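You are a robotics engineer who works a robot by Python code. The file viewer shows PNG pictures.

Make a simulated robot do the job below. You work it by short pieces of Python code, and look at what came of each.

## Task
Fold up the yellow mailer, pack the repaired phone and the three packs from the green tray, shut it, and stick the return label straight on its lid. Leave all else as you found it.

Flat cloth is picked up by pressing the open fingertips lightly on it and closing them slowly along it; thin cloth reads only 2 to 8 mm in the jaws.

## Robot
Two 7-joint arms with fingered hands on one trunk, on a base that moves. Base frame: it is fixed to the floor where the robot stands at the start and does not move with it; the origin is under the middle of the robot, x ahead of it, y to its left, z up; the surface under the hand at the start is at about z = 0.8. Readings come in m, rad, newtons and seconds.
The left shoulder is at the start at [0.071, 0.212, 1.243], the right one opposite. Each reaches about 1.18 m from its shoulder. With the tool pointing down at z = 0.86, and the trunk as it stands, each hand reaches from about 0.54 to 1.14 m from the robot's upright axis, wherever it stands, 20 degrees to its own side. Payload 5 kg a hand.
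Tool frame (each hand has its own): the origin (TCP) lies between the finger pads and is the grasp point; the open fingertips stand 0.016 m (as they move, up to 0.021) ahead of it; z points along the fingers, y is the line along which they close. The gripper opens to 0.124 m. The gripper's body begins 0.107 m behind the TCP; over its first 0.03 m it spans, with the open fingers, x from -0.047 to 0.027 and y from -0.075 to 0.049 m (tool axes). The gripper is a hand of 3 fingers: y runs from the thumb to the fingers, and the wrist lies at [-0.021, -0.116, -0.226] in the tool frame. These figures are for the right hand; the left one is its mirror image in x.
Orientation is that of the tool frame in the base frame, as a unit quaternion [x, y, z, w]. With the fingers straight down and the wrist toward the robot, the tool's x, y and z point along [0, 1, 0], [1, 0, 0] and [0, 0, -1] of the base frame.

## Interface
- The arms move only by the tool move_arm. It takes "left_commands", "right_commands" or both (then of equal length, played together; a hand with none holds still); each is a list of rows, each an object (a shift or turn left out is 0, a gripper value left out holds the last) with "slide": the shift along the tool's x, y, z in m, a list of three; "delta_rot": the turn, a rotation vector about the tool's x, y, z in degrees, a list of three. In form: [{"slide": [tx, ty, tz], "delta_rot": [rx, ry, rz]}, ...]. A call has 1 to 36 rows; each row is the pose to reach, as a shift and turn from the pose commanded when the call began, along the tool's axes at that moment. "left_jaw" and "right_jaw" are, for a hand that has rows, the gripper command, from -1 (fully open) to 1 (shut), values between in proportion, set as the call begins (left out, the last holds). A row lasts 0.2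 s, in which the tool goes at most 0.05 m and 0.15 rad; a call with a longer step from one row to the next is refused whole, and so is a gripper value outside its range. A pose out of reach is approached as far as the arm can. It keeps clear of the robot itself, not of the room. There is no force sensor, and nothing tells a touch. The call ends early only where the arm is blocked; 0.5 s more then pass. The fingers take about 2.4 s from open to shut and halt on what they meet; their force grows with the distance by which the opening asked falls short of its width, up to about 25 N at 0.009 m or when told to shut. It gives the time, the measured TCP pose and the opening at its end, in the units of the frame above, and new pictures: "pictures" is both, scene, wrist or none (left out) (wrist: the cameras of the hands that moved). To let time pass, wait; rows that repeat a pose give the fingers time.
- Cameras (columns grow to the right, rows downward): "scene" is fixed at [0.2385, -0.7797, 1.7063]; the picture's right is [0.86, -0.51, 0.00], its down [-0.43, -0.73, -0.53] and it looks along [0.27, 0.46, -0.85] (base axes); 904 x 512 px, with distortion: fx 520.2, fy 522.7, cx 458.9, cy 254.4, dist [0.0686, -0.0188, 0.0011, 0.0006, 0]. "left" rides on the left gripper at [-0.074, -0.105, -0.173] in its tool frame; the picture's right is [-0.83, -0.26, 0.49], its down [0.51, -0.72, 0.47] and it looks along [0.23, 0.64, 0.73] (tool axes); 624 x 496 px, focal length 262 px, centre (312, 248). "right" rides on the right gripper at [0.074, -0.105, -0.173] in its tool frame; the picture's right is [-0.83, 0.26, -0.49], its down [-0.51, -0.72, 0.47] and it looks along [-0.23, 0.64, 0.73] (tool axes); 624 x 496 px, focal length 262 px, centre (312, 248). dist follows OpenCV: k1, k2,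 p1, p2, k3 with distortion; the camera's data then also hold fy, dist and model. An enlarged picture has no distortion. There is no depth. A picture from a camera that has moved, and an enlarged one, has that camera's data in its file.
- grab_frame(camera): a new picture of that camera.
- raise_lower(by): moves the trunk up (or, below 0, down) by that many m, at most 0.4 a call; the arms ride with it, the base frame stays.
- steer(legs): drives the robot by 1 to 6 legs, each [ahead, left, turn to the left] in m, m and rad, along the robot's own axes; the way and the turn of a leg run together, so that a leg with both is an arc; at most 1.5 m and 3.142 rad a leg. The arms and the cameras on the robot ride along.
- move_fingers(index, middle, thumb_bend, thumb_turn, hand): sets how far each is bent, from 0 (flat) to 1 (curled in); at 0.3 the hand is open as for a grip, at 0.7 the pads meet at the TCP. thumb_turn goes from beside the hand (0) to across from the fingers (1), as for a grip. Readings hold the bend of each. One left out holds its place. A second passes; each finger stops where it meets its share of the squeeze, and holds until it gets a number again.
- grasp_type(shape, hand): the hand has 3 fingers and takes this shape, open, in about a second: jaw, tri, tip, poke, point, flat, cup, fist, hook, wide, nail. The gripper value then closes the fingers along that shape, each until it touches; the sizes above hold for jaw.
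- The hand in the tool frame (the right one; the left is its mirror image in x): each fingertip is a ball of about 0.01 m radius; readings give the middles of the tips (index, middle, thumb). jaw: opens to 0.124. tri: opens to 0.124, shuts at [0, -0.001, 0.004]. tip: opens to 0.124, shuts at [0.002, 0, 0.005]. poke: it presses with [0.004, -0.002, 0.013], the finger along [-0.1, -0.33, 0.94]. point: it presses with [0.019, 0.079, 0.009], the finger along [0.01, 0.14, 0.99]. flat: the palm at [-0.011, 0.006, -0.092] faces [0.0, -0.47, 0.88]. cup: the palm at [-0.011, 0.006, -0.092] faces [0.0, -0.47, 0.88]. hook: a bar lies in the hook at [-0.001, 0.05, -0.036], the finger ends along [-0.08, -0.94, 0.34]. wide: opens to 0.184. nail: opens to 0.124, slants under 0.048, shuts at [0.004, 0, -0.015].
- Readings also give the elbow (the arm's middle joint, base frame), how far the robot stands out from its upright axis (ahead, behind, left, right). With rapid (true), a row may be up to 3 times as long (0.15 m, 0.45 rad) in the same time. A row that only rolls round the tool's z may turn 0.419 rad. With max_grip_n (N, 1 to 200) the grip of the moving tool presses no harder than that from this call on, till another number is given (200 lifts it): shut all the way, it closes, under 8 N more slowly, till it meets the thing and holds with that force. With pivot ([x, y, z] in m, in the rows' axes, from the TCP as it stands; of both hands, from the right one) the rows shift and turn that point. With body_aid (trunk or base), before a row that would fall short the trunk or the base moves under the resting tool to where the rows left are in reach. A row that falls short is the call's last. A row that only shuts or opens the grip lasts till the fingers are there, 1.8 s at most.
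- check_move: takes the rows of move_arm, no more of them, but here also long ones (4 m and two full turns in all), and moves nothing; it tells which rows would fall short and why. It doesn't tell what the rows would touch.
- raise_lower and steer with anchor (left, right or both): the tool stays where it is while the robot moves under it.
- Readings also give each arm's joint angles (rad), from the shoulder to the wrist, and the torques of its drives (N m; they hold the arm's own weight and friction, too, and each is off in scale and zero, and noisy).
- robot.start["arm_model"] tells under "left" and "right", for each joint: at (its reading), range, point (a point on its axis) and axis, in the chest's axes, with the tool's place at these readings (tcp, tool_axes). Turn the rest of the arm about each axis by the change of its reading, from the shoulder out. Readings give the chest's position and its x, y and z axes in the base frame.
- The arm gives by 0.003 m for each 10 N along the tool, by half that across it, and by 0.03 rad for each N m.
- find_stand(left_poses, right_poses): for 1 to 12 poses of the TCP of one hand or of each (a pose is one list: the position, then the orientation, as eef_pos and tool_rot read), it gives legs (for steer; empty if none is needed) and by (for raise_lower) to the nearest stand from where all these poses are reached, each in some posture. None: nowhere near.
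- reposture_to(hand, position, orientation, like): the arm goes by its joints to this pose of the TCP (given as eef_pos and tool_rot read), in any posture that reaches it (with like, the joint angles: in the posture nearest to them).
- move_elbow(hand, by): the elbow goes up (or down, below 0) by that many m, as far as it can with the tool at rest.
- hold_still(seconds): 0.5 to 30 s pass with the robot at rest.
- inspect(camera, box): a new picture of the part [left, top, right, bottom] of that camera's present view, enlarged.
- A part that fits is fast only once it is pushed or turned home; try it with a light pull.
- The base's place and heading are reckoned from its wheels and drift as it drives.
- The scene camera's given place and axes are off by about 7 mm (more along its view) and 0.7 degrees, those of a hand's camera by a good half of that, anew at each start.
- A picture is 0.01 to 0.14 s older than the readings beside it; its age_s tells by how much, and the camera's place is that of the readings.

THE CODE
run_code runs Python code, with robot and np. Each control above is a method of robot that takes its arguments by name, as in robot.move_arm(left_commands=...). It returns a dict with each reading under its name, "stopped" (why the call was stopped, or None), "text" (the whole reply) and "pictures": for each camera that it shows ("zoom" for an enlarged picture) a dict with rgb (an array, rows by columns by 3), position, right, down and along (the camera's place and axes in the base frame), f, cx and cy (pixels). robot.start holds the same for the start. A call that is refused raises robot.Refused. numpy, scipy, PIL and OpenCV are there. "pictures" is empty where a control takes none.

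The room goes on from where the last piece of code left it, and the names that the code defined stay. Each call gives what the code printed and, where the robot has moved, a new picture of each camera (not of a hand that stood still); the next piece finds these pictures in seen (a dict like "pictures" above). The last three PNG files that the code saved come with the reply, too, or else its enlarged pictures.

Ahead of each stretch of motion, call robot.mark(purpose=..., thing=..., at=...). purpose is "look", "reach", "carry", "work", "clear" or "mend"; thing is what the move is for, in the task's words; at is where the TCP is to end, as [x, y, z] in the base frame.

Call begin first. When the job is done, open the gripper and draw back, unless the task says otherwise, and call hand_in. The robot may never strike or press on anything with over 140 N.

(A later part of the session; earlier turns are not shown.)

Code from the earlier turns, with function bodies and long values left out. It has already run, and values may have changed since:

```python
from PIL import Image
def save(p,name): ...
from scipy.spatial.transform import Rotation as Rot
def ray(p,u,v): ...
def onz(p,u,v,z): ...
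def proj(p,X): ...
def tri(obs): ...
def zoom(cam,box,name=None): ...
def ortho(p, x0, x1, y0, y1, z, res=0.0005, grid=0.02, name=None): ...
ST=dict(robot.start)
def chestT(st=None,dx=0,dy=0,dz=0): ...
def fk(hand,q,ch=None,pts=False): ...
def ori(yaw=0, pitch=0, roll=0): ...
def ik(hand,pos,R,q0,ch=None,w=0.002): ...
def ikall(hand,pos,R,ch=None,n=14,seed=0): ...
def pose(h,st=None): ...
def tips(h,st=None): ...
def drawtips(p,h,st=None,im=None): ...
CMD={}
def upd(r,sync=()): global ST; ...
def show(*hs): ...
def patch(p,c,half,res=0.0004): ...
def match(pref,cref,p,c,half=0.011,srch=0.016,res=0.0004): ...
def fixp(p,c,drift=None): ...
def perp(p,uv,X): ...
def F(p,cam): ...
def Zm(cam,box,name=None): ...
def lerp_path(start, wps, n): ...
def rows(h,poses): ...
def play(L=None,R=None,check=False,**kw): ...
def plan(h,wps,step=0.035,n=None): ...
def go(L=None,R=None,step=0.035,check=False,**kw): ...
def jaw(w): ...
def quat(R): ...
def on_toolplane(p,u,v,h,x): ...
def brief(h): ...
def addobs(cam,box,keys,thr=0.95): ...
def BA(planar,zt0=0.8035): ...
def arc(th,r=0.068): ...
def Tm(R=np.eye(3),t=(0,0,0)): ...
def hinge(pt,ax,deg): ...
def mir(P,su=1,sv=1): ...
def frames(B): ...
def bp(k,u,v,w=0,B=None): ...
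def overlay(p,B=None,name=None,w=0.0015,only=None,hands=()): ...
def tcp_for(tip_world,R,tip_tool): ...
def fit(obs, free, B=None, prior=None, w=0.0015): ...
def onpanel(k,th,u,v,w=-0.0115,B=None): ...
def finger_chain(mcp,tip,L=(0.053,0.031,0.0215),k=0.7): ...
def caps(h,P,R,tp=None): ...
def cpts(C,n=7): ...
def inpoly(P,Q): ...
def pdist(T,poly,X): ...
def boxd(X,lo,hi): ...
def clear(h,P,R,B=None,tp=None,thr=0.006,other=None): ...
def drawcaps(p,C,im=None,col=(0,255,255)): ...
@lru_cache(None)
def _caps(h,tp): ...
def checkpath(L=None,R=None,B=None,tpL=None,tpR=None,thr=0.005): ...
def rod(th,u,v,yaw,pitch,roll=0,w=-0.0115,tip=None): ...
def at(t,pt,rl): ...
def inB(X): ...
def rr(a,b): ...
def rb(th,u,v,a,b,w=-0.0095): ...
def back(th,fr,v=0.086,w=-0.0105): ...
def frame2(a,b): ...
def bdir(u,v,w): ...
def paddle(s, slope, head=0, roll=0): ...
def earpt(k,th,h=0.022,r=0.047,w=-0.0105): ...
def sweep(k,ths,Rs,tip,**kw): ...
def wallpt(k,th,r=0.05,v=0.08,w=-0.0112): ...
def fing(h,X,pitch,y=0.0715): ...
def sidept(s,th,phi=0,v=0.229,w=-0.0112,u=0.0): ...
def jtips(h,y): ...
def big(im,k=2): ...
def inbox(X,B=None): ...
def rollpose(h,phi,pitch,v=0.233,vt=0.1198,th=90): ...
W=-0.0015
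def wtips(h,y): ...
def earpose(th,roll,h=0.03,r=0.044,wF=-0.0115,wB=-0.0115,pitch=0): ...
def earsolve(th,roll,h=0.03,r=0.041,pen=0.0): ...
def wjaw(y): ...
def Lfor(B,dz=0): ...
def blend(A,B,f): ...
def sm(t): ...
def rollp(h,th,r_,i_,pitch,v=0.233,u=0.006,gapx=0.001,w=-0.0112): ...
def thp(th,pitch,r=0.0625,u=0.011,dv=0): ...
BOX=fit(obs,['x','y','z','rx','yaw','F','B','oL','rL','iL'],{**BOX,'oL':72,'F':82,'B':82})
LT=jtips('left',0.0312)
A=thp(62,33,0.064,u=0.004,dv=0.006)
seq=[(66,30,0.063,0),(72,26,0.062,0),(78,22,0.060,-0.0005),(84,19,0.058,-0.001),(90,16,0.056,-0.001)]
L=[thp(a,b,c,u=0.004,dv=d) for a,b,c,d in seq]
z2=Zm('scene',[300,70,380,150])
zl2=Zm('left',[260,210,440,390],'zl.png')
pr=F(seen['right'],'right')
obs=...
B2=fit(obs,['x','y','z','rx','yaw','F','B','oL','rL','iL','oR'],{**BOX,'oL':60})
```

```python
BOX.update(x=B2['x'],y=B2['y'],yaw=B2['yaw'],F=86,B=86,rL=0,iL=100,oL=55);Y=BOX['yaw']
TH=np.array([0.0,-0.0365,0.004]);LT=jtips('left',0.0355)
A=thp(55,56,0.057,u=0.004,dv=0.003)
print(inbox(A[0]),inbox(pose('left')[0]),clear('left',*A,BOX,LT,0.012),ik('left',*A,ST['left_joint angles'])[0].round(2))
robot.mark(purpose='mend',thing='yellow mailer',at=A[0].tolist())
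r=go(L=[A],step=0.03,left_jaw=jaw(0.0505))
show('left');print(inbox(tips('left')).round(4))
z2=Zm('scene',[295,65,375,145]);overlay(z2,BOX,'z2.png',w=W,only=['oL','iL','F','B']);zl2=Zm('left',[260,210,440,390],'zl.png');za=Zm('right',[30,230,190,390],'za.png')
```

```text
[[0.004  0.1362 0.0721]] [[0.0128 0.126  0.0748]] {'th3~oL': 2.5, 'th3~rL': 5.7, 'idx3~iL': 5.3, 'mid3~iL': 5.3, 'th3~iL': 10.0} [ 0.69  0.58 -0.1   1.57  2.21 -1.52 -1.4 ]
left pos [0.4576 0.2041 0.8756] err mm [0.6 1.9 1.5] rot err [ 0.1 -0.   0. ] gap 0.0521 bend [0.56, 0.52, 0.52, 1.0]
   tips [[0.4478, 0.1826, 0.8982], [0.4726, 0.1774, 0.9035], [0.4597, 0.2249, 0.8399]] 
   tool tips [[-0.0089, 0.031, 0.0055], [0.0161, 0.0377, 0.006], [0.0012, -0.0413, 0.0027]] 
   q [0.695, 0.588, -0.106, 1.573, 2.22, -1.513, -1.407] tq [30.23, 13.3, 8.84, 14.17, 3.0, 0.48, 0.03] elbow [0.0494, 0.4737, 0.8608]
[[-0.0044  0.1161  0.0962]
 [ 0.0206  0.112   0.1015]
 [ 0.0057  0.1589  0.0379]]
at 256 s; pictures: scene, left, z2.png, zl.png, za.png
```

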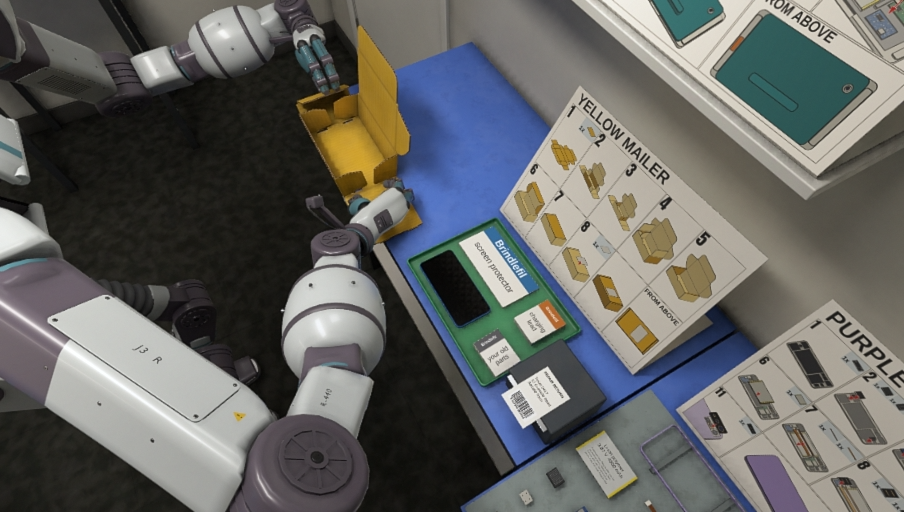

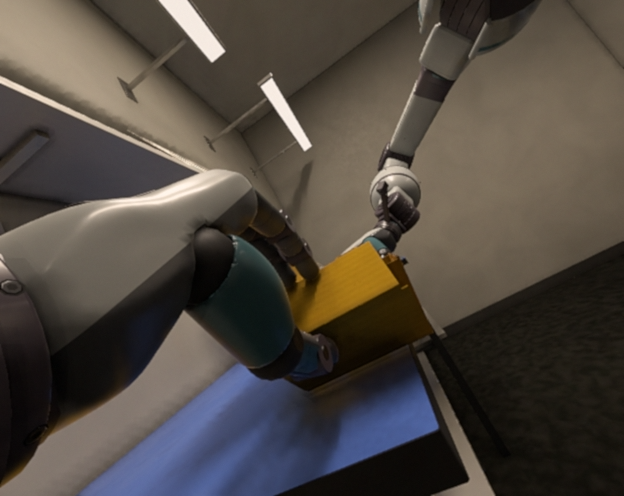

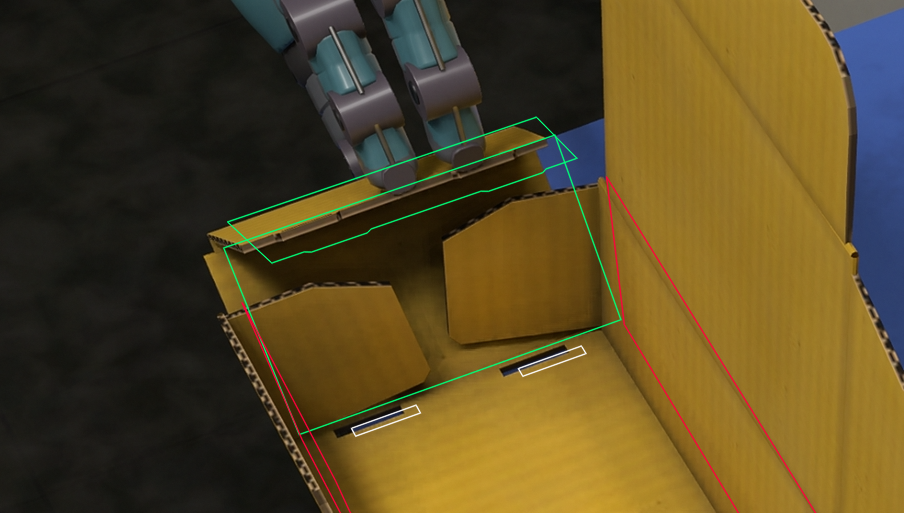

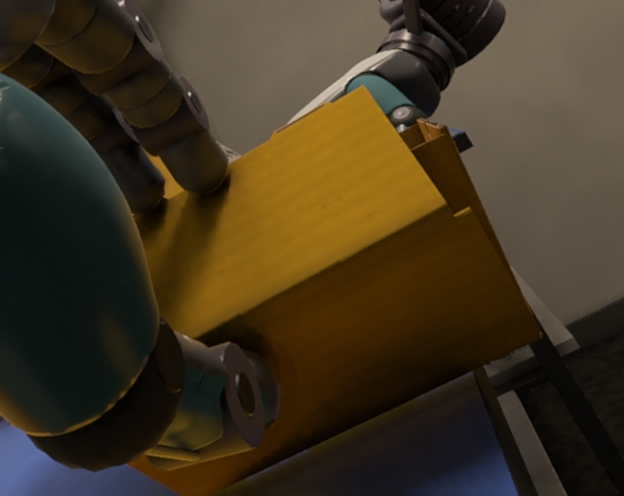

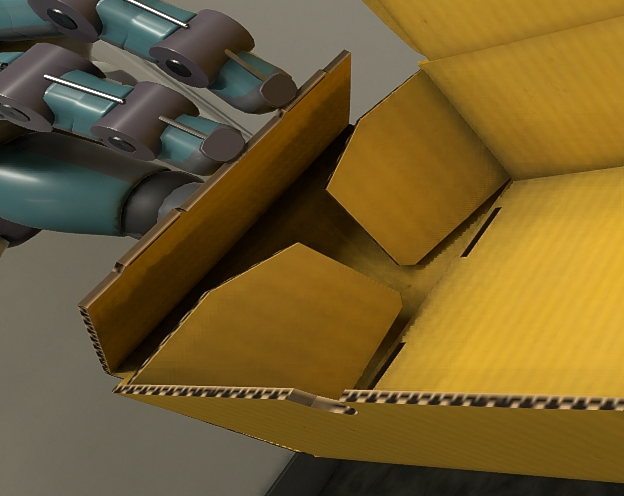

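```python
pr=F(robot.grab_frame(camera='right')['pictures']['right'],'right')
obs=[(z2,'base',-0.045,0.099,337,437,0.0015),(z2,'base',0.045,0.099,568,352,0.0015),(z2,'F',-0.1295,0.105,222,317,0),(z2,'B',0.1295,0.105,602,180,0),
(z2,'iL',-0.0555,0.2485,243,246,W),(z2,'iL',0.0555,0.2485,547,140,W),(z2,'oL',-0.063,0.1765,204,257,W),(z2,'lid',0.2485,-0.0975,853,250,0),
(zl2,'iL',-0.0555,0.2485,363,85,W),(zl2,'oL',-0.063,0.1765,470,210,W),(zl2,'iL',-0.0585,0.183,446,204,W),(zl2,'oL',-0.063,0.1075,543,337,W),
(za,'iL',-0.0555,0.2485,79,306,W),(za,'iL',0.0555,0.2485,345,50,W),(za,'F',-0.1295,0.105,115,391,0),(za,'F',-0.0615,0.105,316,457,W),(za,'base',0.045,0.099,502,209,0.0015),
(pr,'oR',-0.063,-0.1765,358,399,0.0015),(pr,'F',-0.0615,-0.105,270,386,W)]
B2=fit(obs,['x','y','z','rx','yaw','F','B','oL','rL','iL'],{**BOX,'oL':52})
print(inbox(tips('left'),B2).round(4));print(clear('left',*pose('left'),B2,None,0.012))
print(inbox(bp('iL',0,0.2485,0,B2),B2),inbox(bp('iL',0,0.183,0,B2),B2),bp('base',0,0.1075,0,B2))
T=frames(B2)
for k in('iL','oL'): print(k,((np.linalg.inv(T[k])@np.c_[tips('left'),np.ones(3)].T).T[:,:3]).round(4))
Image.fromarray(big(overlay(pr,B2))).save('r.png');overlay(zl2,B2,'zl.png',w=W,only=['oL','rL','iL','F','B'])
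```

```text
{'x': 0.4422, 'y': 0.0654, 'z': 0.8033, 'rx': -0.3299, 'yaw': -1.3391, 'F': 83.0491, 'B': 81.2343, 'oL': 48.3399, 'rL': -21.1381, 'iL': 120.0263} res mm [0.4 0.4 1.6 1.7 0.9 1.4 0.9 0.4 1.7 0.6 1.  0.7 0.3 0.3 0.5 2.2 1.2 1.4 4. ]
[[0.0028 0.1167 0.0955]
 [0.0277 0.112  0.1008]
 [0.0137 0.1596 0.0375]]
{'th3~oL': 1.8, 'th3~rL': 3.1, 'idx3~iL': -0.3, 'mid3~iL': 1.6, 'th3~iL': 4.7}
[[0.     0.1041 0.09  ]] [[-0.      0.1591  0.0545]] [0.4447 0.1729 0.8027]
iL [[ 0.0028  0.2409 -0.0115]
 [ 0.0277  0.2477 -0.0134]
 [ 0.0137  0.1733  0.0141]]
oL [[ 0.0028  0.185   0.0566]
 [ 0.0277  0.1858  0.0636]
 [ 0.0137  0.1701 -0.0141]]
at 256 s; pictures: r.png, zl.png
```

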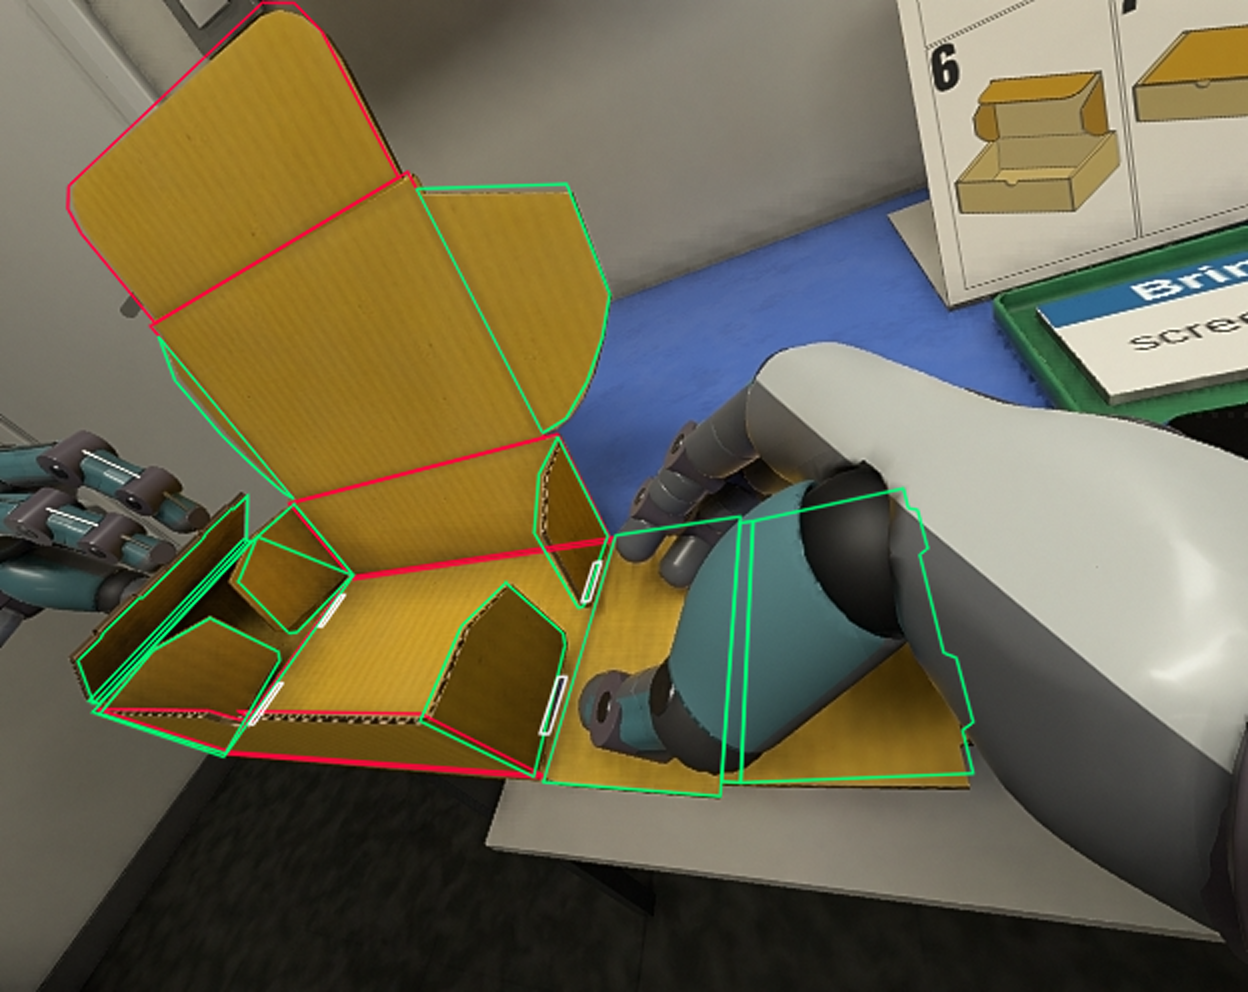

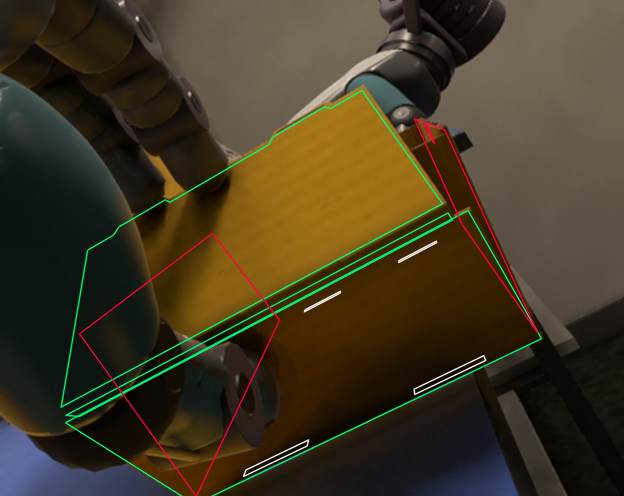

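```python
BOX.update(B2);BOX.update(z=0.802,rx=0);Y=BOX['yaw']
Pl,Rl=CMD['left'];c=bp('base',0,0.1075,0);ax=bdir(1,0,0)
L=[]
for i,a in enumerate(np.linspace(0,44,8)[1:]):
    Q=Rot.from_rotvec(np.radians(a)*ax).as_matrix();f=(i+1)/7
    R=ori(Y-90+(Y0:=0)*0,56-a) ;P=c+Q@(Pl-c)+bdir(-0.008*f,0,0)
    L.append((P,R))
    print(round(a),inbox(P).round(4),clear('left',P,R,{**BOX,'oL':min(90,BOX['oL']+a)},None,0.004))
robot.mark(purpose='mend',thing='yellow mailer',at=L[-1][0].tolist())
r=play(L=L)
BOX.update(oL=90)
show('left');print(inbox(tips('left')).round(4));show('right')
z2=Zm('scene',[300,70,380,150]);overlay(z2,BOX,'z2.png',w=W,only=['oL','iL','F','B']);zl2=Zm('left',[260,210,440,390],'zl.png');za=Zm('right',[30,230,190,390],'za.png')
```

```text
6 [[0.0104 0.129  0.0749]] {'th3~oL': 1.2, 'th3~rL': 3.5, 'idx3~iL': -1.7, 'mid3~iL': 0.4}
13 [[0.0093 0.1207 0.0768]] {'th3~oL': 1.2, 'th3~rL': 3.5, 'idx3~iL': -1.7, 'mid3~iL': 0.4}
19 [[0.0081 0.1122 0.0778]] {'th3~oL': 1.2, 'th3~rL': 3.5, 'idx3~iL': -1.7, 'mid3~iL': 0.4}
25 [[0.007  0.1037 0.0779]] {'th3~oL': 1.2, 'th3~rL': 3.5, 'idx3~iL': -1.7, 'mid3~iL': 0.4}
31 [[0.0058 0.0952 0.077 ]] {'th3~oL': 1.2, 'th3~rL': 3.5, 'idx3~iL': -1.7, 'mid3~iL': 0.4}
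38 [[0.0047 0.0868 0.0752]] {'th3~oL': 1.2, 'th3~rL': 3.5, 'idx3~iL': -1.7, 'mid3~iL': 0.4}
44 [[0.0035 0.0787 0.0725]] {'th3~eBL': 3.7, 'th3~oL': -1.3, 'th3~rL': 1.2, 'idx3~iL': -3.6, 'mid3~iL': -1.5, 'th3~iL': 3.0}
left pos [0.447  0.1436 0.8752] err mm [-0.6 -0.4  0.7] rot err [0.4 0.1 0.2] gap 0.0528 bend [0.56, 0.52, 0.53, 1.0]
   tips [[0.4375, 0.1123, 0.8761], [0.4615, 0.1061, 0.8766], [0.448, 0.1845, 0.8634]] 
   tool tips [[-0.0089, 0.031, 0.0055], [0.0153, 0.0367, 0.0061], [0.0002, -0.0424, 0.0033]] 
   q [0.934, 0.752, -0.464, 1.936, 1.599, -1.403, -0.89] tq [31.78, 8.84, 13.0, 10.29, 2.64, 1.03, -0.15] elbow [0.1165, 0.5241, 0.9376]
[[-0.0059  0.0468  0.0741]
 [ 0.0184  0.0411  0.0746]
 [ 0.003   0.1191  0.0614]]
right pos [ 0.4316 -0.0799  0.8283] err mm [1.8 1.  8.8] rot err [ 0.4 -1.5  0.1] gap 0.0486 bend [0.54, 0.54, 0.54, 1.0]
   tips [[0.4664, -0.075, 0.8328], [0.4656, -0.0882, 0.8125], [0.3956, -0.0734, 0.8253]] 
   tool tips [[0.0078, 0.0342, 0.005], [-0.0164, 0.0343, 0.0056], [-0.0002, -0.0366, 0.0034]] 
   q [1.642, 1.115, -1.922, 2.196, 2.688, 0.483, -0.33] tq [13.61, 8.55, 3.87, 2.84, 0.99, 0.06, -0.28] elbow [0.1416, -0.6247, 1.1398]
at 258 s; pictures: scene, left, z2.png, zl.png, za.png
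```

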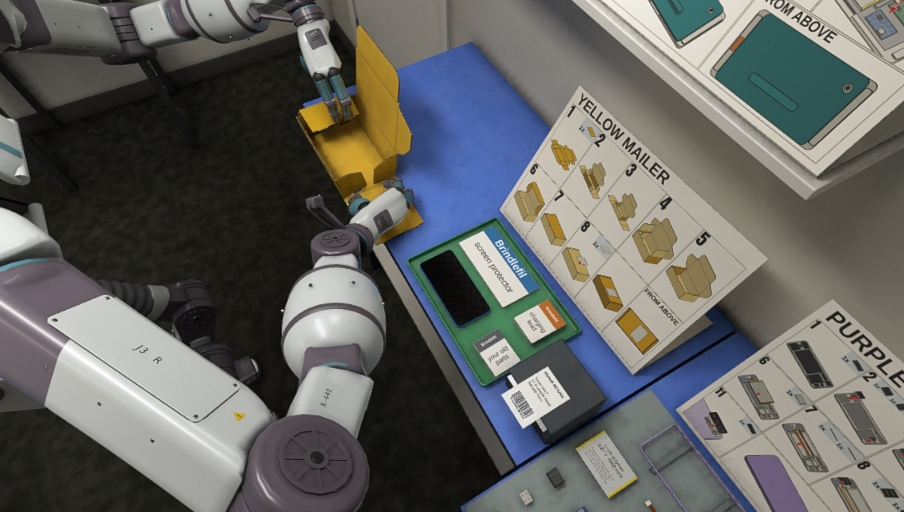

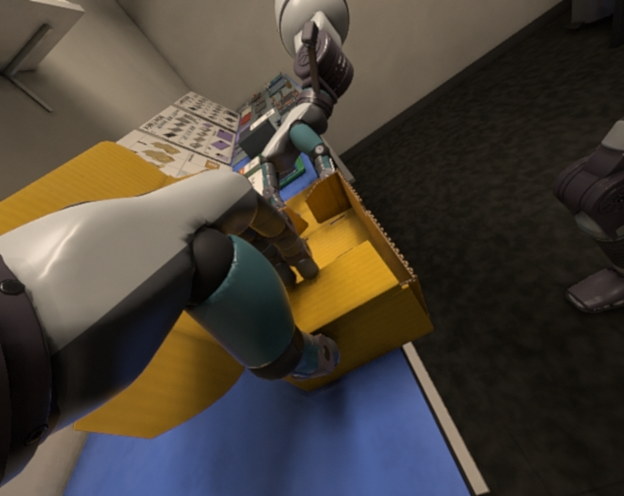

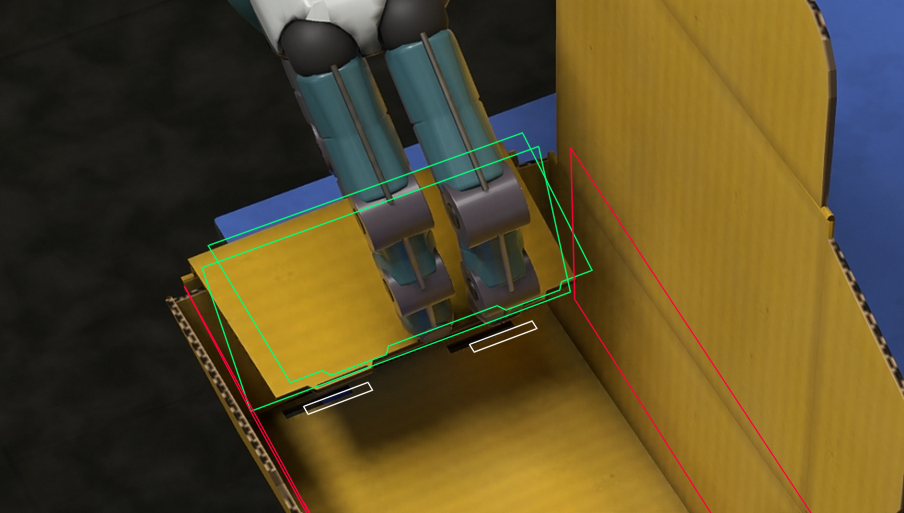

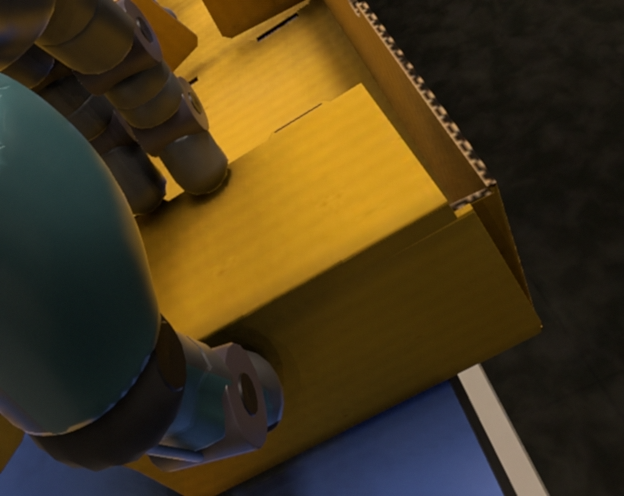

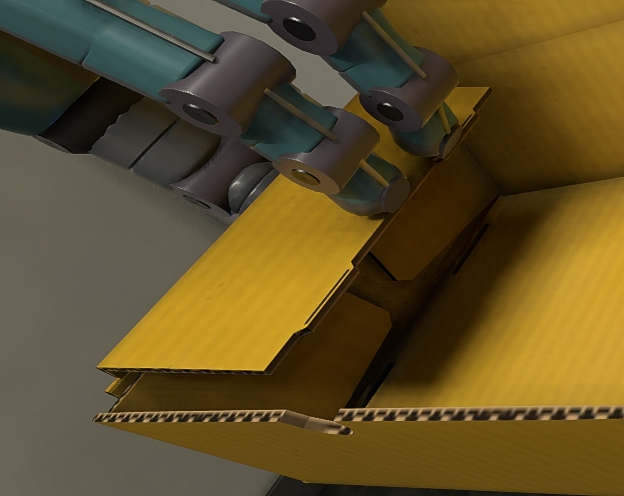

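```python
obs=[(z2,'base',-0.045,0.099,286,418,0.0015),(z2,'base',0.02,0.099,451,352,0.0015),(z2,'F',-0.1295,0.105,169,300,0),(z2,'B',0.1295,0.105,552,154,0),
(z2,'iL',-0.0555,0.2485,274,397,W),(z2,'iL',0.0555,0.2485,573,275,W),(z2,'oL',-0.063,0.1765,182,276,W),(z2,'iL',-0.0585,0.183,188,259,W),(z2,'lid',0.2485,-0.0975,827,212,0),
(zl2,'iL',-0.0555,0.2485,361,83,W),(zl2,'oL',-0.063,0.1765,472,210,W),(zl2,'iL',-0.0585,0.183,447,204,W),(zl2,'oL',-0.063,0.1075,542,326,W),(zl2,'F',-0.1295,0.105,496,183,0),(zl2,'base',-0.045,-0.099,298,17,0.0015),
(za,'iL',-0.0555,0.2485,264,371,W),(za,'iL',0.0555,0.2485,488,86,W),(za,'F',-0.1295,0.105,95,418,0),(za,'F',-0.0615,0.105,305,483,W),(za,'iL',-0.0585,0.183,96,367,W),
(pr,'oR',-0.063,-0.1765,358,397,0.0015)]
B2=fit(obs,['x','y','z','rx','yaw','F','B','oL','rL','iL'],{**BOX,'oL':89})
print(inbox(tips('left'),B2).round(4));print(clear('left',*pose('left'),B2,None,0.012))
T=frames(B2)
for k in('iL','oL'): print(k,((np.linalg.inv(T[k])@np.c_[tips('left'),np.ones(3)].T).T[:,:3]).round(4))
overlay(z2,B2,'z2.png',w=W,only=['oL','iL','F','B'])
BOX.update(B2);BOX.update(z=0.802,rx=0);Y=BOX['yaw']
for a in ((90,0,100,12),(90,15,98,9),(90,30,96,6),(90,45,95,3),(90,58,92,0)):
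    (P,R),g,y,B=rollp('left',*a,v=0.238,u=0.012);print(a,inbox(P).round(4),round(g,4),clear('left',P,R,B,jtips('left',y),0.004))
print(inbox(pose('left')[0]))
```

```text
{'x': 0.4369, 'y': 0.0659, 'z': 0.8022, 'rx': -0.384, 'yaw': 0.2936, 'F': 82.4081, 'B': 79.2638, 'oL': 90.3242, 'rL': -10.2469, 'iL': 110.9461} res mm [0.2 0.3 1.8 1.8 0.4 1.5 1.3 0.4 0.5 1.6 0.5 1.3 1.6 1.9 2.2 1.5 1.2 0.6 1.7 0.5 3. ]
[[0.0008 0.046  0.0741]
 [0.0249 0.0396 0.0746]
 [0.0117 0.1181 0.062 ]]
{'th3~eBL': 1.3, 'th3~oL': -1.3, 'th3~rL': 0.8, 'idx3~iL': -1.1, 'mid3~iL': 0.5, 'th3~iL': 3.4}
iL [[ 0.0008  0.2444 -0.0107]
 [ 0.0249  0.2505 -0.0123]
 [ 0.0117  0.1758  0.015 ]]
oL [[ 0.0008  0.182   0.0611]
 [ 0.0249  0.1825  0.0674]
 [ 0.0117  0.1694 -0.011 ]]
(90, 0, 100, 12) [[0.0085 0.087  0.074 ]] 0.0505 {'th3~oL': 2.1, 'th3~rL': 3.5, 'idx3~iL': -1.1, 'mid3~iL': -1.1}
(90, 15, 98, 9) [[0.0085 0.0865 0.063 ]] 0.0504 {'th3~oL': 2.0, 'idx3~iL': -1.0, 'mid3~iL': -1.0}
(90, 30, 96, 6) [[0.0085 0.0875 0.0523]] 0.0475 {'th3~oL': 2.0, 'idx3~iL': -1.0, 'mid3~iL': -1.0}
(90, 45, 95, 3) [[0.0085 0.0901 0.0415]] 0.0414 {'th3~oL': 2.1, 'idx3~iL': -0.9, 'mid3~iL': -0.9}
(90, 58, 92, 0) [[0.0085 0.0928 0.0349]] 0.0355 {'th3~oL': 2.0, 'idx3~iL': -0.9, 'mid3~iL': -0.9}
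[[0.0105 0.0777 0.0732]]
at 258 s; pictures: z2.png
```

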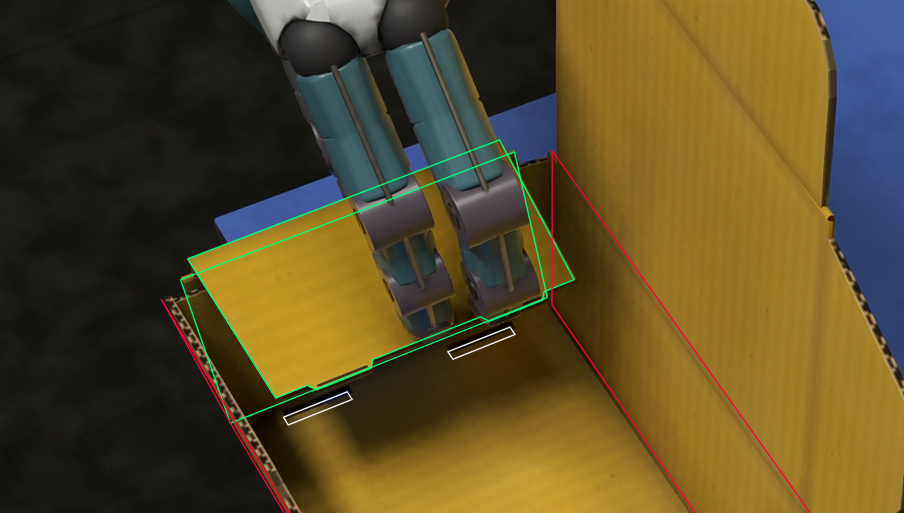

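```python
def tt(h): return np.array(ST[h+'_fingertips'])
TH=np.array([0.0,-0.042,0.0035])
def thv(h_,pitch,v=0.1185,u=0.012,TH_=None):
    R=ori(Y-90,pitch);return (tcp_for(bp('base',u,v,h_),R,TH if TH_ is None else TH_),R)
robot.mark(purpose='mend',thing='yellow mailer',at=thv(0.044,4)[0].tolist())
A=thv(0.061,16,v=0.1175)
r=play(L=[A,A,A],left_jaw=jaw(0.042))
show('left');print(inbox(tips('left')).round(4))
print(((np.linalg.inv(frames(BOX)['iL'])@np.c_[tips('left'),np.ones(3)].T).T[:,:3]).round(4))
zl2=Zm('left',[260,210,440,390],'zl.png');za=Zm('right',[30,230,190,390],'za.png')
```

```text
left pos [0.4475 0.1455 0.8792] err mm [-1.   1.5  1.3] rot err [0.9 0.3 0. ] gap 0.0494 bend [0.57, 0.52, 0.55, 1.0]
   tips [[0.4409, 0.1153, 0.8818], [0.4628, 0.1086, 0.8827], [0.4494, 0.1823, 0.866]] 
   tool tips [[-0.0068, 0.0298, 0.0054], [0.0151, 0.0366, 0.0062], [0.0022, -0.039, 0.0032]] 
   q [0.897, 0.756, -0.422, 1.936, 1.637, -1.367, -0.908] tq [33.2, 7.08, 12.92, 11.87, 2.58, 2.33, -0.15] elbow [0.1058, 0.5286, 0.9297]
[[0.0043 0.0494 0.0798]
 [0.0262 0.0426 0.0807]
 [0.0132 0.1164 0.064 ]]
[[ 0.0043  0.2399 -0.0155]
 [ 0.0262  0.2464 -0.0177]
 [ 0.0132  0.1772  0.0128]]
at 259 s; pictures: scene, left, zl.png, za.png
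```

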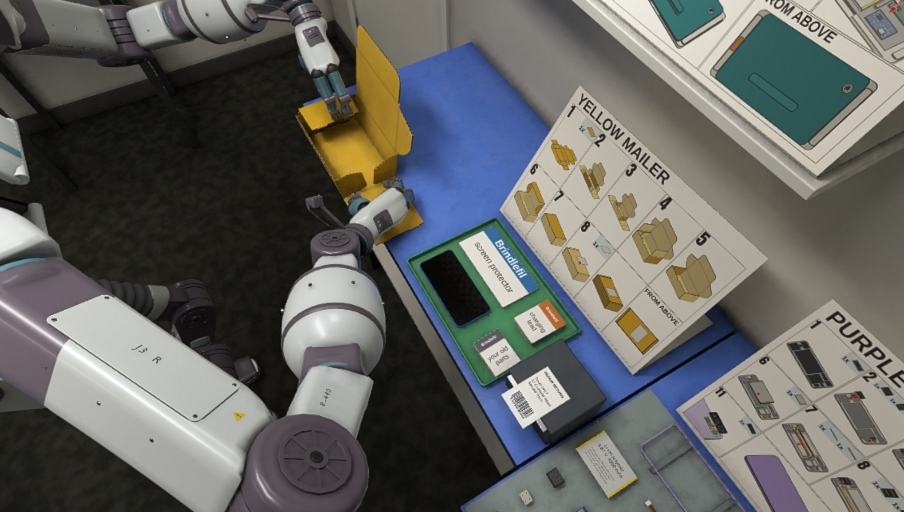

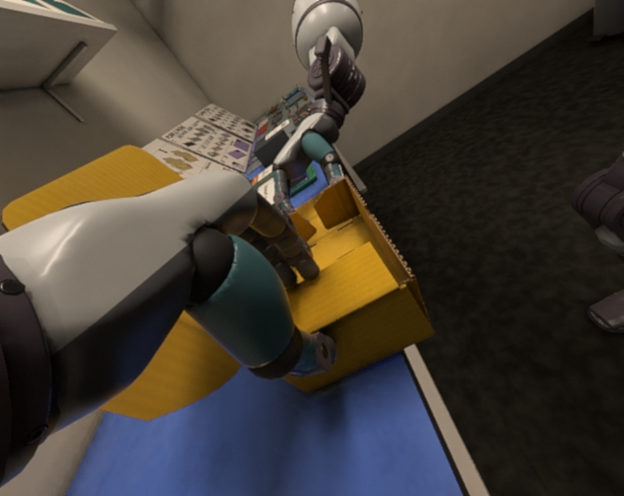

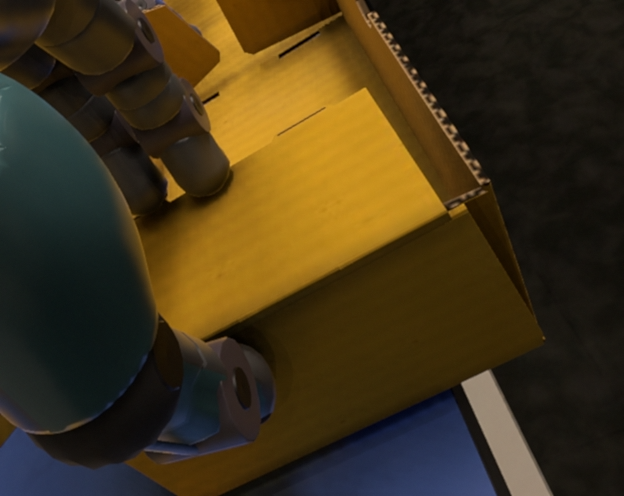

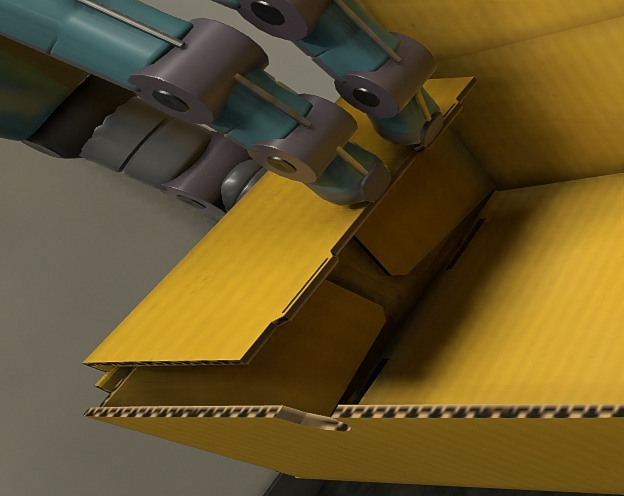

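```python
upd(robot.hold_still(seconds=0.5));show('left')
za=Zm('right',[85,235,165,315],'za.png');z2=Zm('scene',[315,95,365,135],'z2.png');zb=Zm('right',[35,320,95,380],'zb.png')
```

```text
left pos [0.4477 0.1453 0.8793] err mm [-0.8  1.3  1.4] rot err [0.9 0.2 0. ] gap 0.0492 bend [0.57, 0.52, 0.55, 1.0]
   tips [[0.4388, 0.1149, 0.8824], [0.463, 0.1084, 0.8828], [0.449, 0.1832, 0.8663]] 
   tool tips [[-0.0091, 0.0301, 0.0049], [0.0151, 0.0366, 0.0062], [0.0016, -0.04, 0.0027]] 
   q [0.897, 0.756, -0.422, 1.936, 1.637, -1.367, -0.908] tq [31.99, 7.9, 12.37, 11.83, 3.06, 1.95, 0.03] elbow [0.1058, 0.5286, 0.9297]
at 259 s; pictures: scene, za.png, z2.png, zb.png
```

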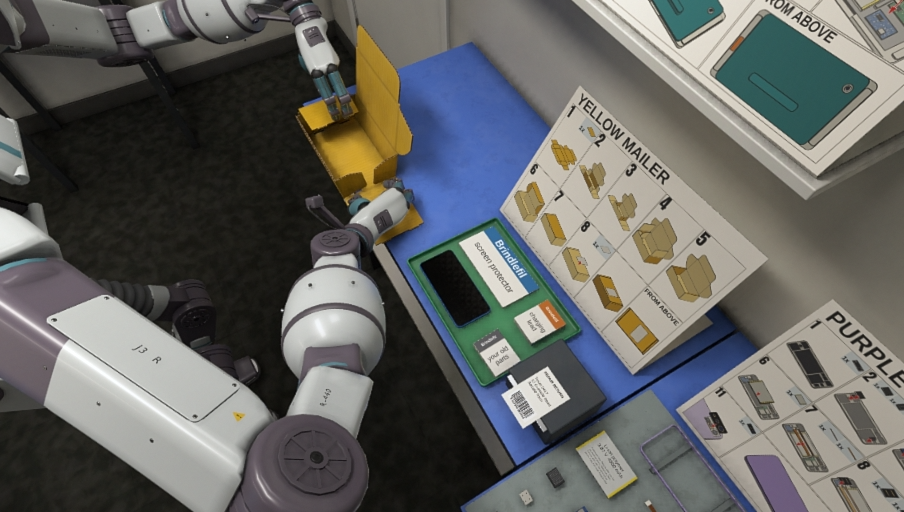

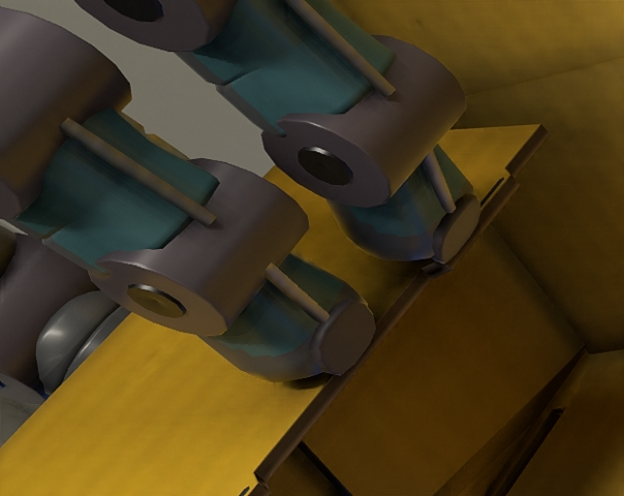

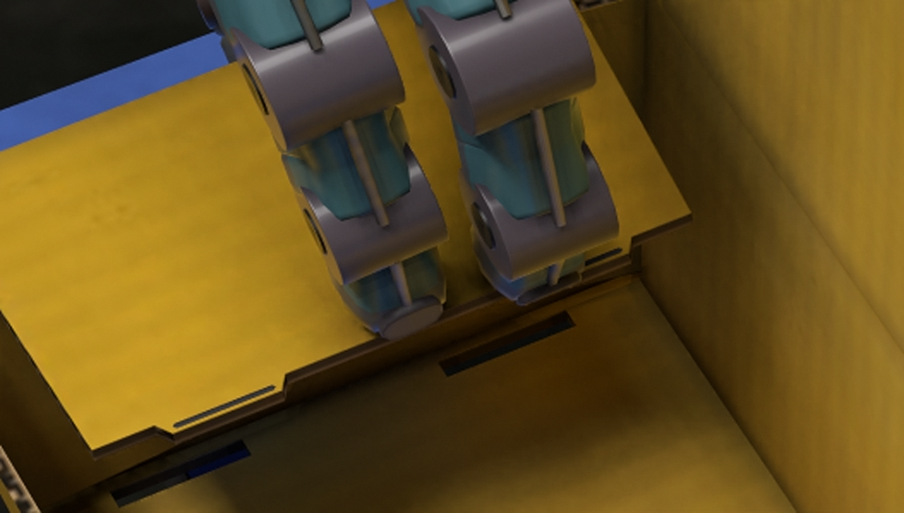

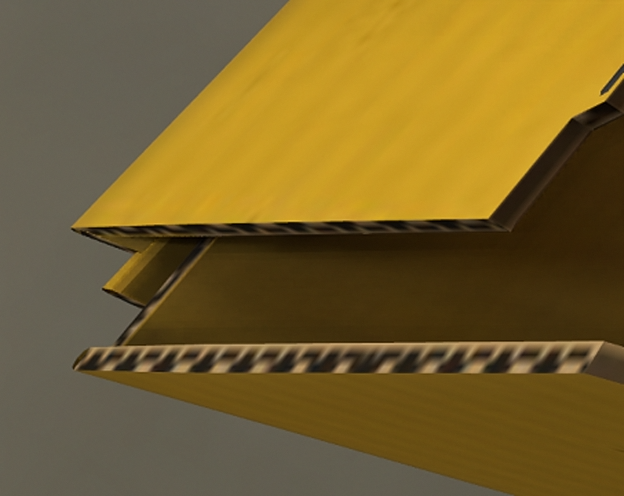

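```python
TH=np.array([0.001,-0.040,0.003])
A=thv(0.060,32,v=0.1175,u=0.0135)
r=go(L=[A],step=0.03,left_jaw=jaw(0.053))
r=play(L=[A,A],left_jaw=jaw(0.039))
show('left');print(inbox(tips('left')).round(4))
zl2=Zm('left',[260,210,440,390],'zl.png');za=Zm('right',[30,230,190,390],'za.png')
```

```text
left pos [0.4487 0.1524 0.8874] err mm [-0.2  1.3  1.7] rot err [ 0.7 -0.2  0.4] gap 0.0499 bend [0.55, 0.56, 0.53, 1.0]
   tips [[0.4401, 0.122, 0.8986], [0.4639, 0.1238, 0.9005], [0.4488, 0.1852, 0.8643]] 
   tool tips [[-0.0089, 0.0317, 0.0062], [0.0149, 0.0314, 0.0038], [0.0004, -0.04, 0.0027]] 
   q [0.77, 0.717, -0.276, 1.859, 1.866, -1.318, -1.101] tq [28.71, 10.36, 11.48, 12.36, 3.18, 1.66, -0.01] elbow [0.066, 0.5202, 0.9045]
[[0.0035 0.0561 0.0966]
 [0.0273 0.0578 0.0985]
 [0.0125 0.1192 0.0623]]
at 262 s; pictures: scene, left, zl.png, za.png
```

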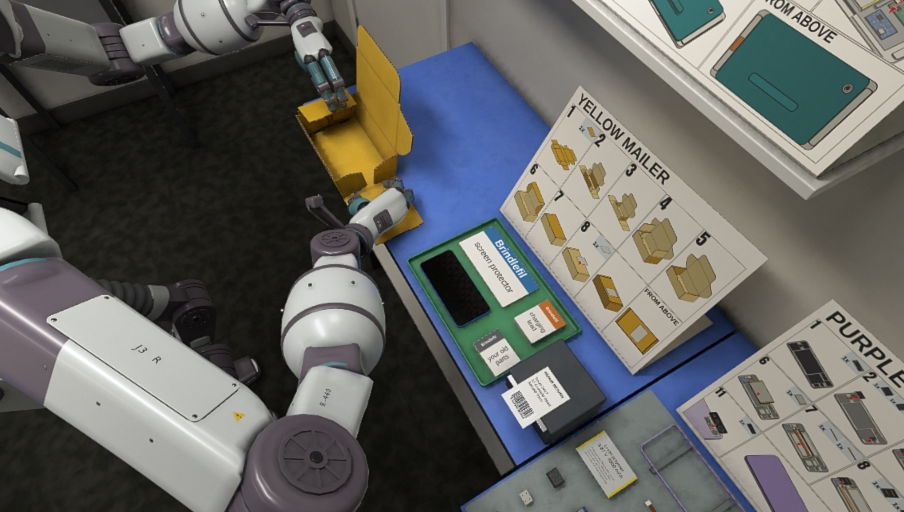

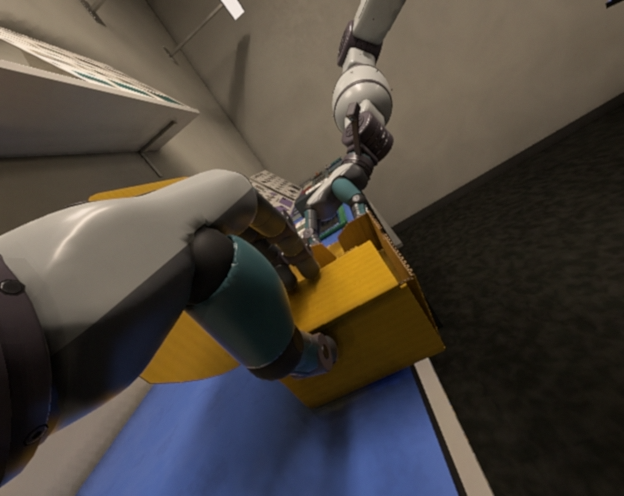

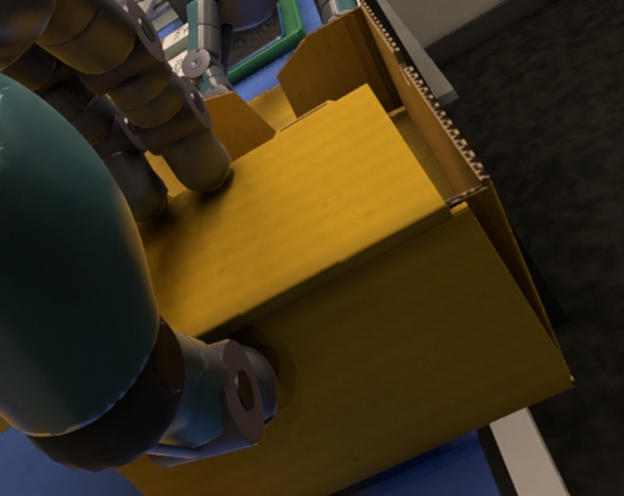

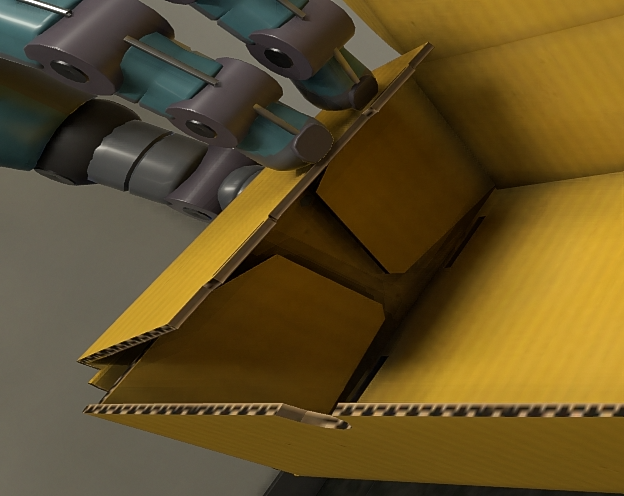

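```python
def rollact(h,r_,i_,v,th=90,gapx=0.0,u=0.012,tp=None,minh=0.018):
    # pose from the fingertips as they really stand: fingers on the panel at v, thumb on the outer wall
    s=1 if h=='left' else -1;n='L' if s>0 else 'R';tp=tt(h) if tp is None else np.array(tp)
    f=tp[:2].mean(0);f[1]=tp[:2,1].min()*0.5+f[1]*0.5;d=f[1]-tp[2,1]
    B={**BOX,'o'+n:th,'r'+n:r_,'i'+n:i_};X=bp('i'+n,u,s*v,-0.0112,B);xb=inbox(X)[0]
    dv=0.1195+gapx-abs(xb[1]);pitch=np.degrees(np.arccos(min(1,dv/d)))
    R=ori(BOX['yaw']-s*90,pitch);P=tcp_for(X,R,f)
    print('pitch',round(pitch,1),'finger',xb.round(4),'thumb',inbox(P+R@tp[2]).round(4))
    return P,R
A=rollact('left',-10,110,0.236,u=0.014)
A2=rollact('left',5,113,0.238,u=0.014,tp=[[-0.0089,0.027,0.005],[0.0149,0.027,0.005],[0,-0.036,0.003]])
r=go(L=[A],step=0.012)
show('left');print(inbox(tips('left')).round(4))
r=go(L=[A2],step=0.012,left_jaw=jaw(0.0355))
show('left');print(inbox(tips('left')).round(4))
zl2=Zm('left',[260,210,440,390],'zl.png');za=Zm('right',[30,230,190,390],'za.png')
```

```text
pitch 24.6 finger [0.014  0.0545 0.0772] thumb [[0.0114 0.1205 0.0496]]
pitch 0.0 finger [0.014  0.0531 0.0595] thumb [[0.011  0.1161 0.0615]]
left pos [0.4472 0.1542 0.8755] err mm [-0.2  3.1  4.8] rot err [ 0.9 -0.3  0.4] gap 0.0479 bend [0.55, 0.56, 0.51, 1.0]
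   tips [[0.4398, 0.1217, 0.8827], [0.4633, 0.1229, 0.8855], [0.4488, 0.1869, 0.8586]] 
   tool tips [[-0.0077, 0.0326, 0.0064], [0.0158, 0.0328, 0.0035], [0.0019, -0.0367, 0.0024]] 
   q [0.81, 0.745, -0.337, 1.89, 1.759, -1.325, -1.031] tq [26.16, 9.55, 8.47, 10.02, 2.16, 0.87, -0.34] elbow [0.0789, 0.5268, 0.916]
[[0.0032 0.0558 0.0807]
 [0.0267 0.0569 0.0835]
 [0.0126 0.121  0.0566]]
left pos [0.4454 0.1457 0.8702] err mm [-2.1 -0.3  3.7] rot err [-0.3 -0.   0.2] gap 0.0355 bend [0.63, 0.6, 0.57, 1.0]
   tips [[0.4369, 0.1248, 0.8654], [0.4606, 0.1201, 0.8664], [0.4446, 0.1792, 0.8664]] 
   tool tips [[-0.0087, 0.0208, 0.0049], [0.015, 0.0257, 0.004], [-0.0005, -0.0335, 0.0036]] 
   q [1.018, 0.75, -0.56, 1.976, 1.442, -1.482, -0.752] tq [31.1, 6.35, 11.12, 9.14, 1.32, 1.82, -0.48] elbow [0.1403, 0.5238, 0.9499]
[[0.0003 0.0589 0.0634]
 [0.024  0.0541 0.0644]
 [0.0083 0.1133 0.0644]]
at 266 s; pictures: scene, left, zl.png, za.png
```

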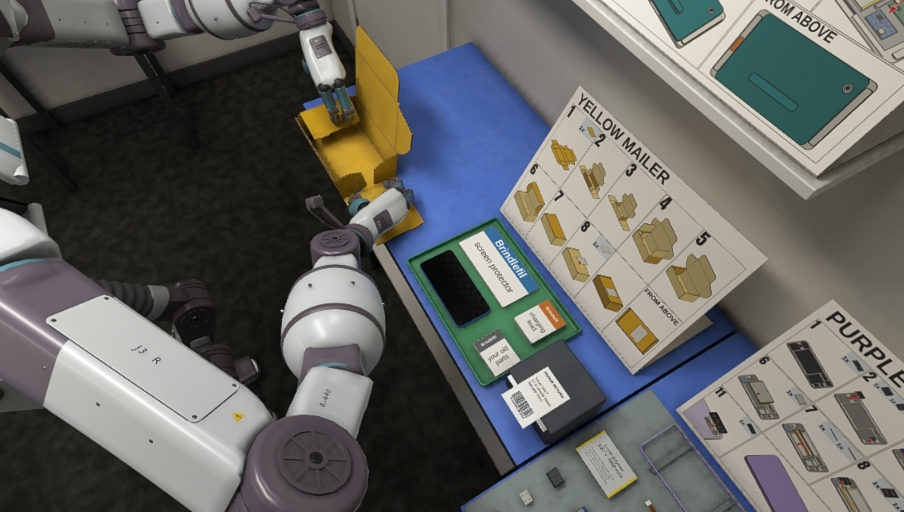

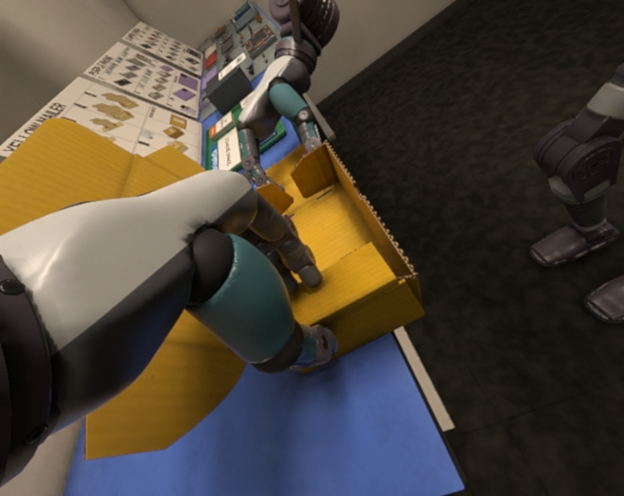

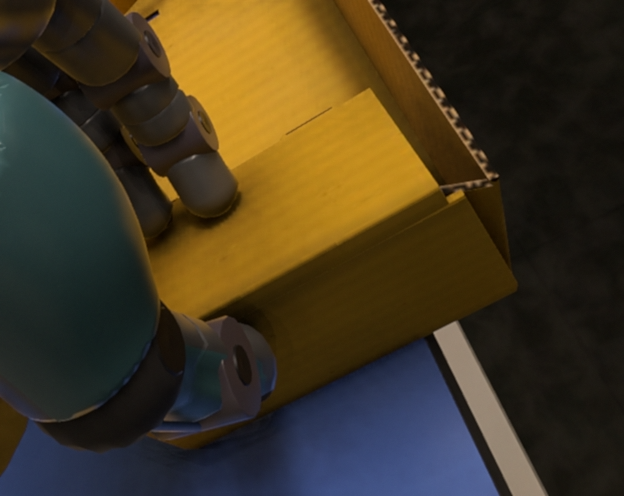

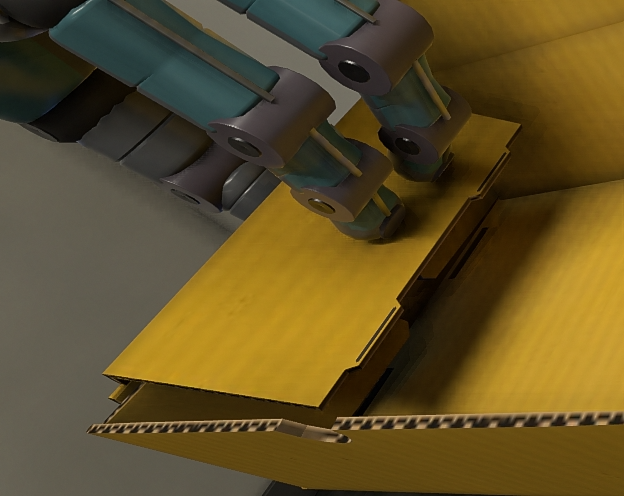

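```python
z2=Zm('scene',[300,70,380,150],'z2.png')
obs=[(zl2,'iL',-0.0555,0.2485,372,88,W),(zl2,'oL',-0.063,0.1765,465,195,W),(zl2,'iL',-0.0585,0.183,440,188,W),(zl2,'oL',-0.063,0.1075,518,288,W),(zl2,'F',-0.1295,0.105,499,179,0),
(za,'iL',-0.0555,0.2485,319,406,W),(za,'iL',0.0555,0.2485,519,123,W),(za,'F',-0.1295,0.105,88,432,0),(za,'F',-0.0615,0.105,302,489,W),(za,'iL',-0.0585,0.183,104,374,W),(za,'base',0.045,0.099,490,228,0.0015)]
B2=fit(obs,['x','y','yaw','F','oL','rL','iL'],{**BOX,'oL':90})
print(inbox(tips('left'),B2).round(4));print(clear('left',*pose('left'),B2,None,0.012))
print(((np.linalg.inv(frames(B2)['iL'])@np.c_[tips('left'),np.ones(3)].T).T[:,:3]).round(4))
overlay(z2,B2,'z2.png',w=W,only=['oL','iL','F','B'])
```

```text
{'x': 0.435, 'y': 0.0648, 'yaw': 0.2581, 'F': 81.0497, 'oL': 89.4281, 'rL': 60.2208, 'iL': 58.5153} res mm [0.6 2.7 2.3 0.8 1.3 0.9 0.9 3.1 0.9 0.7 2.6]
[[0.0021 0.06   0.0634]
 [0.0258 0.0552 0.0644]
 [0.0101 0.1144 0.0644]]
{'th3~eBL': -1.0, 'th3~oL': -6.1, 'th3~rL': -4.6, 'idx3~iL': 0.5, 'mid3~iL': 3.6, 'th3~iL': 1.8}
[[ 0.0021  0.2247 -0.0123]
 [ 0.0258  0.2285 -0.0154]
 [ 0.0101  0.1763  0.0125]]
at 266 s; pictures: z2.png
```

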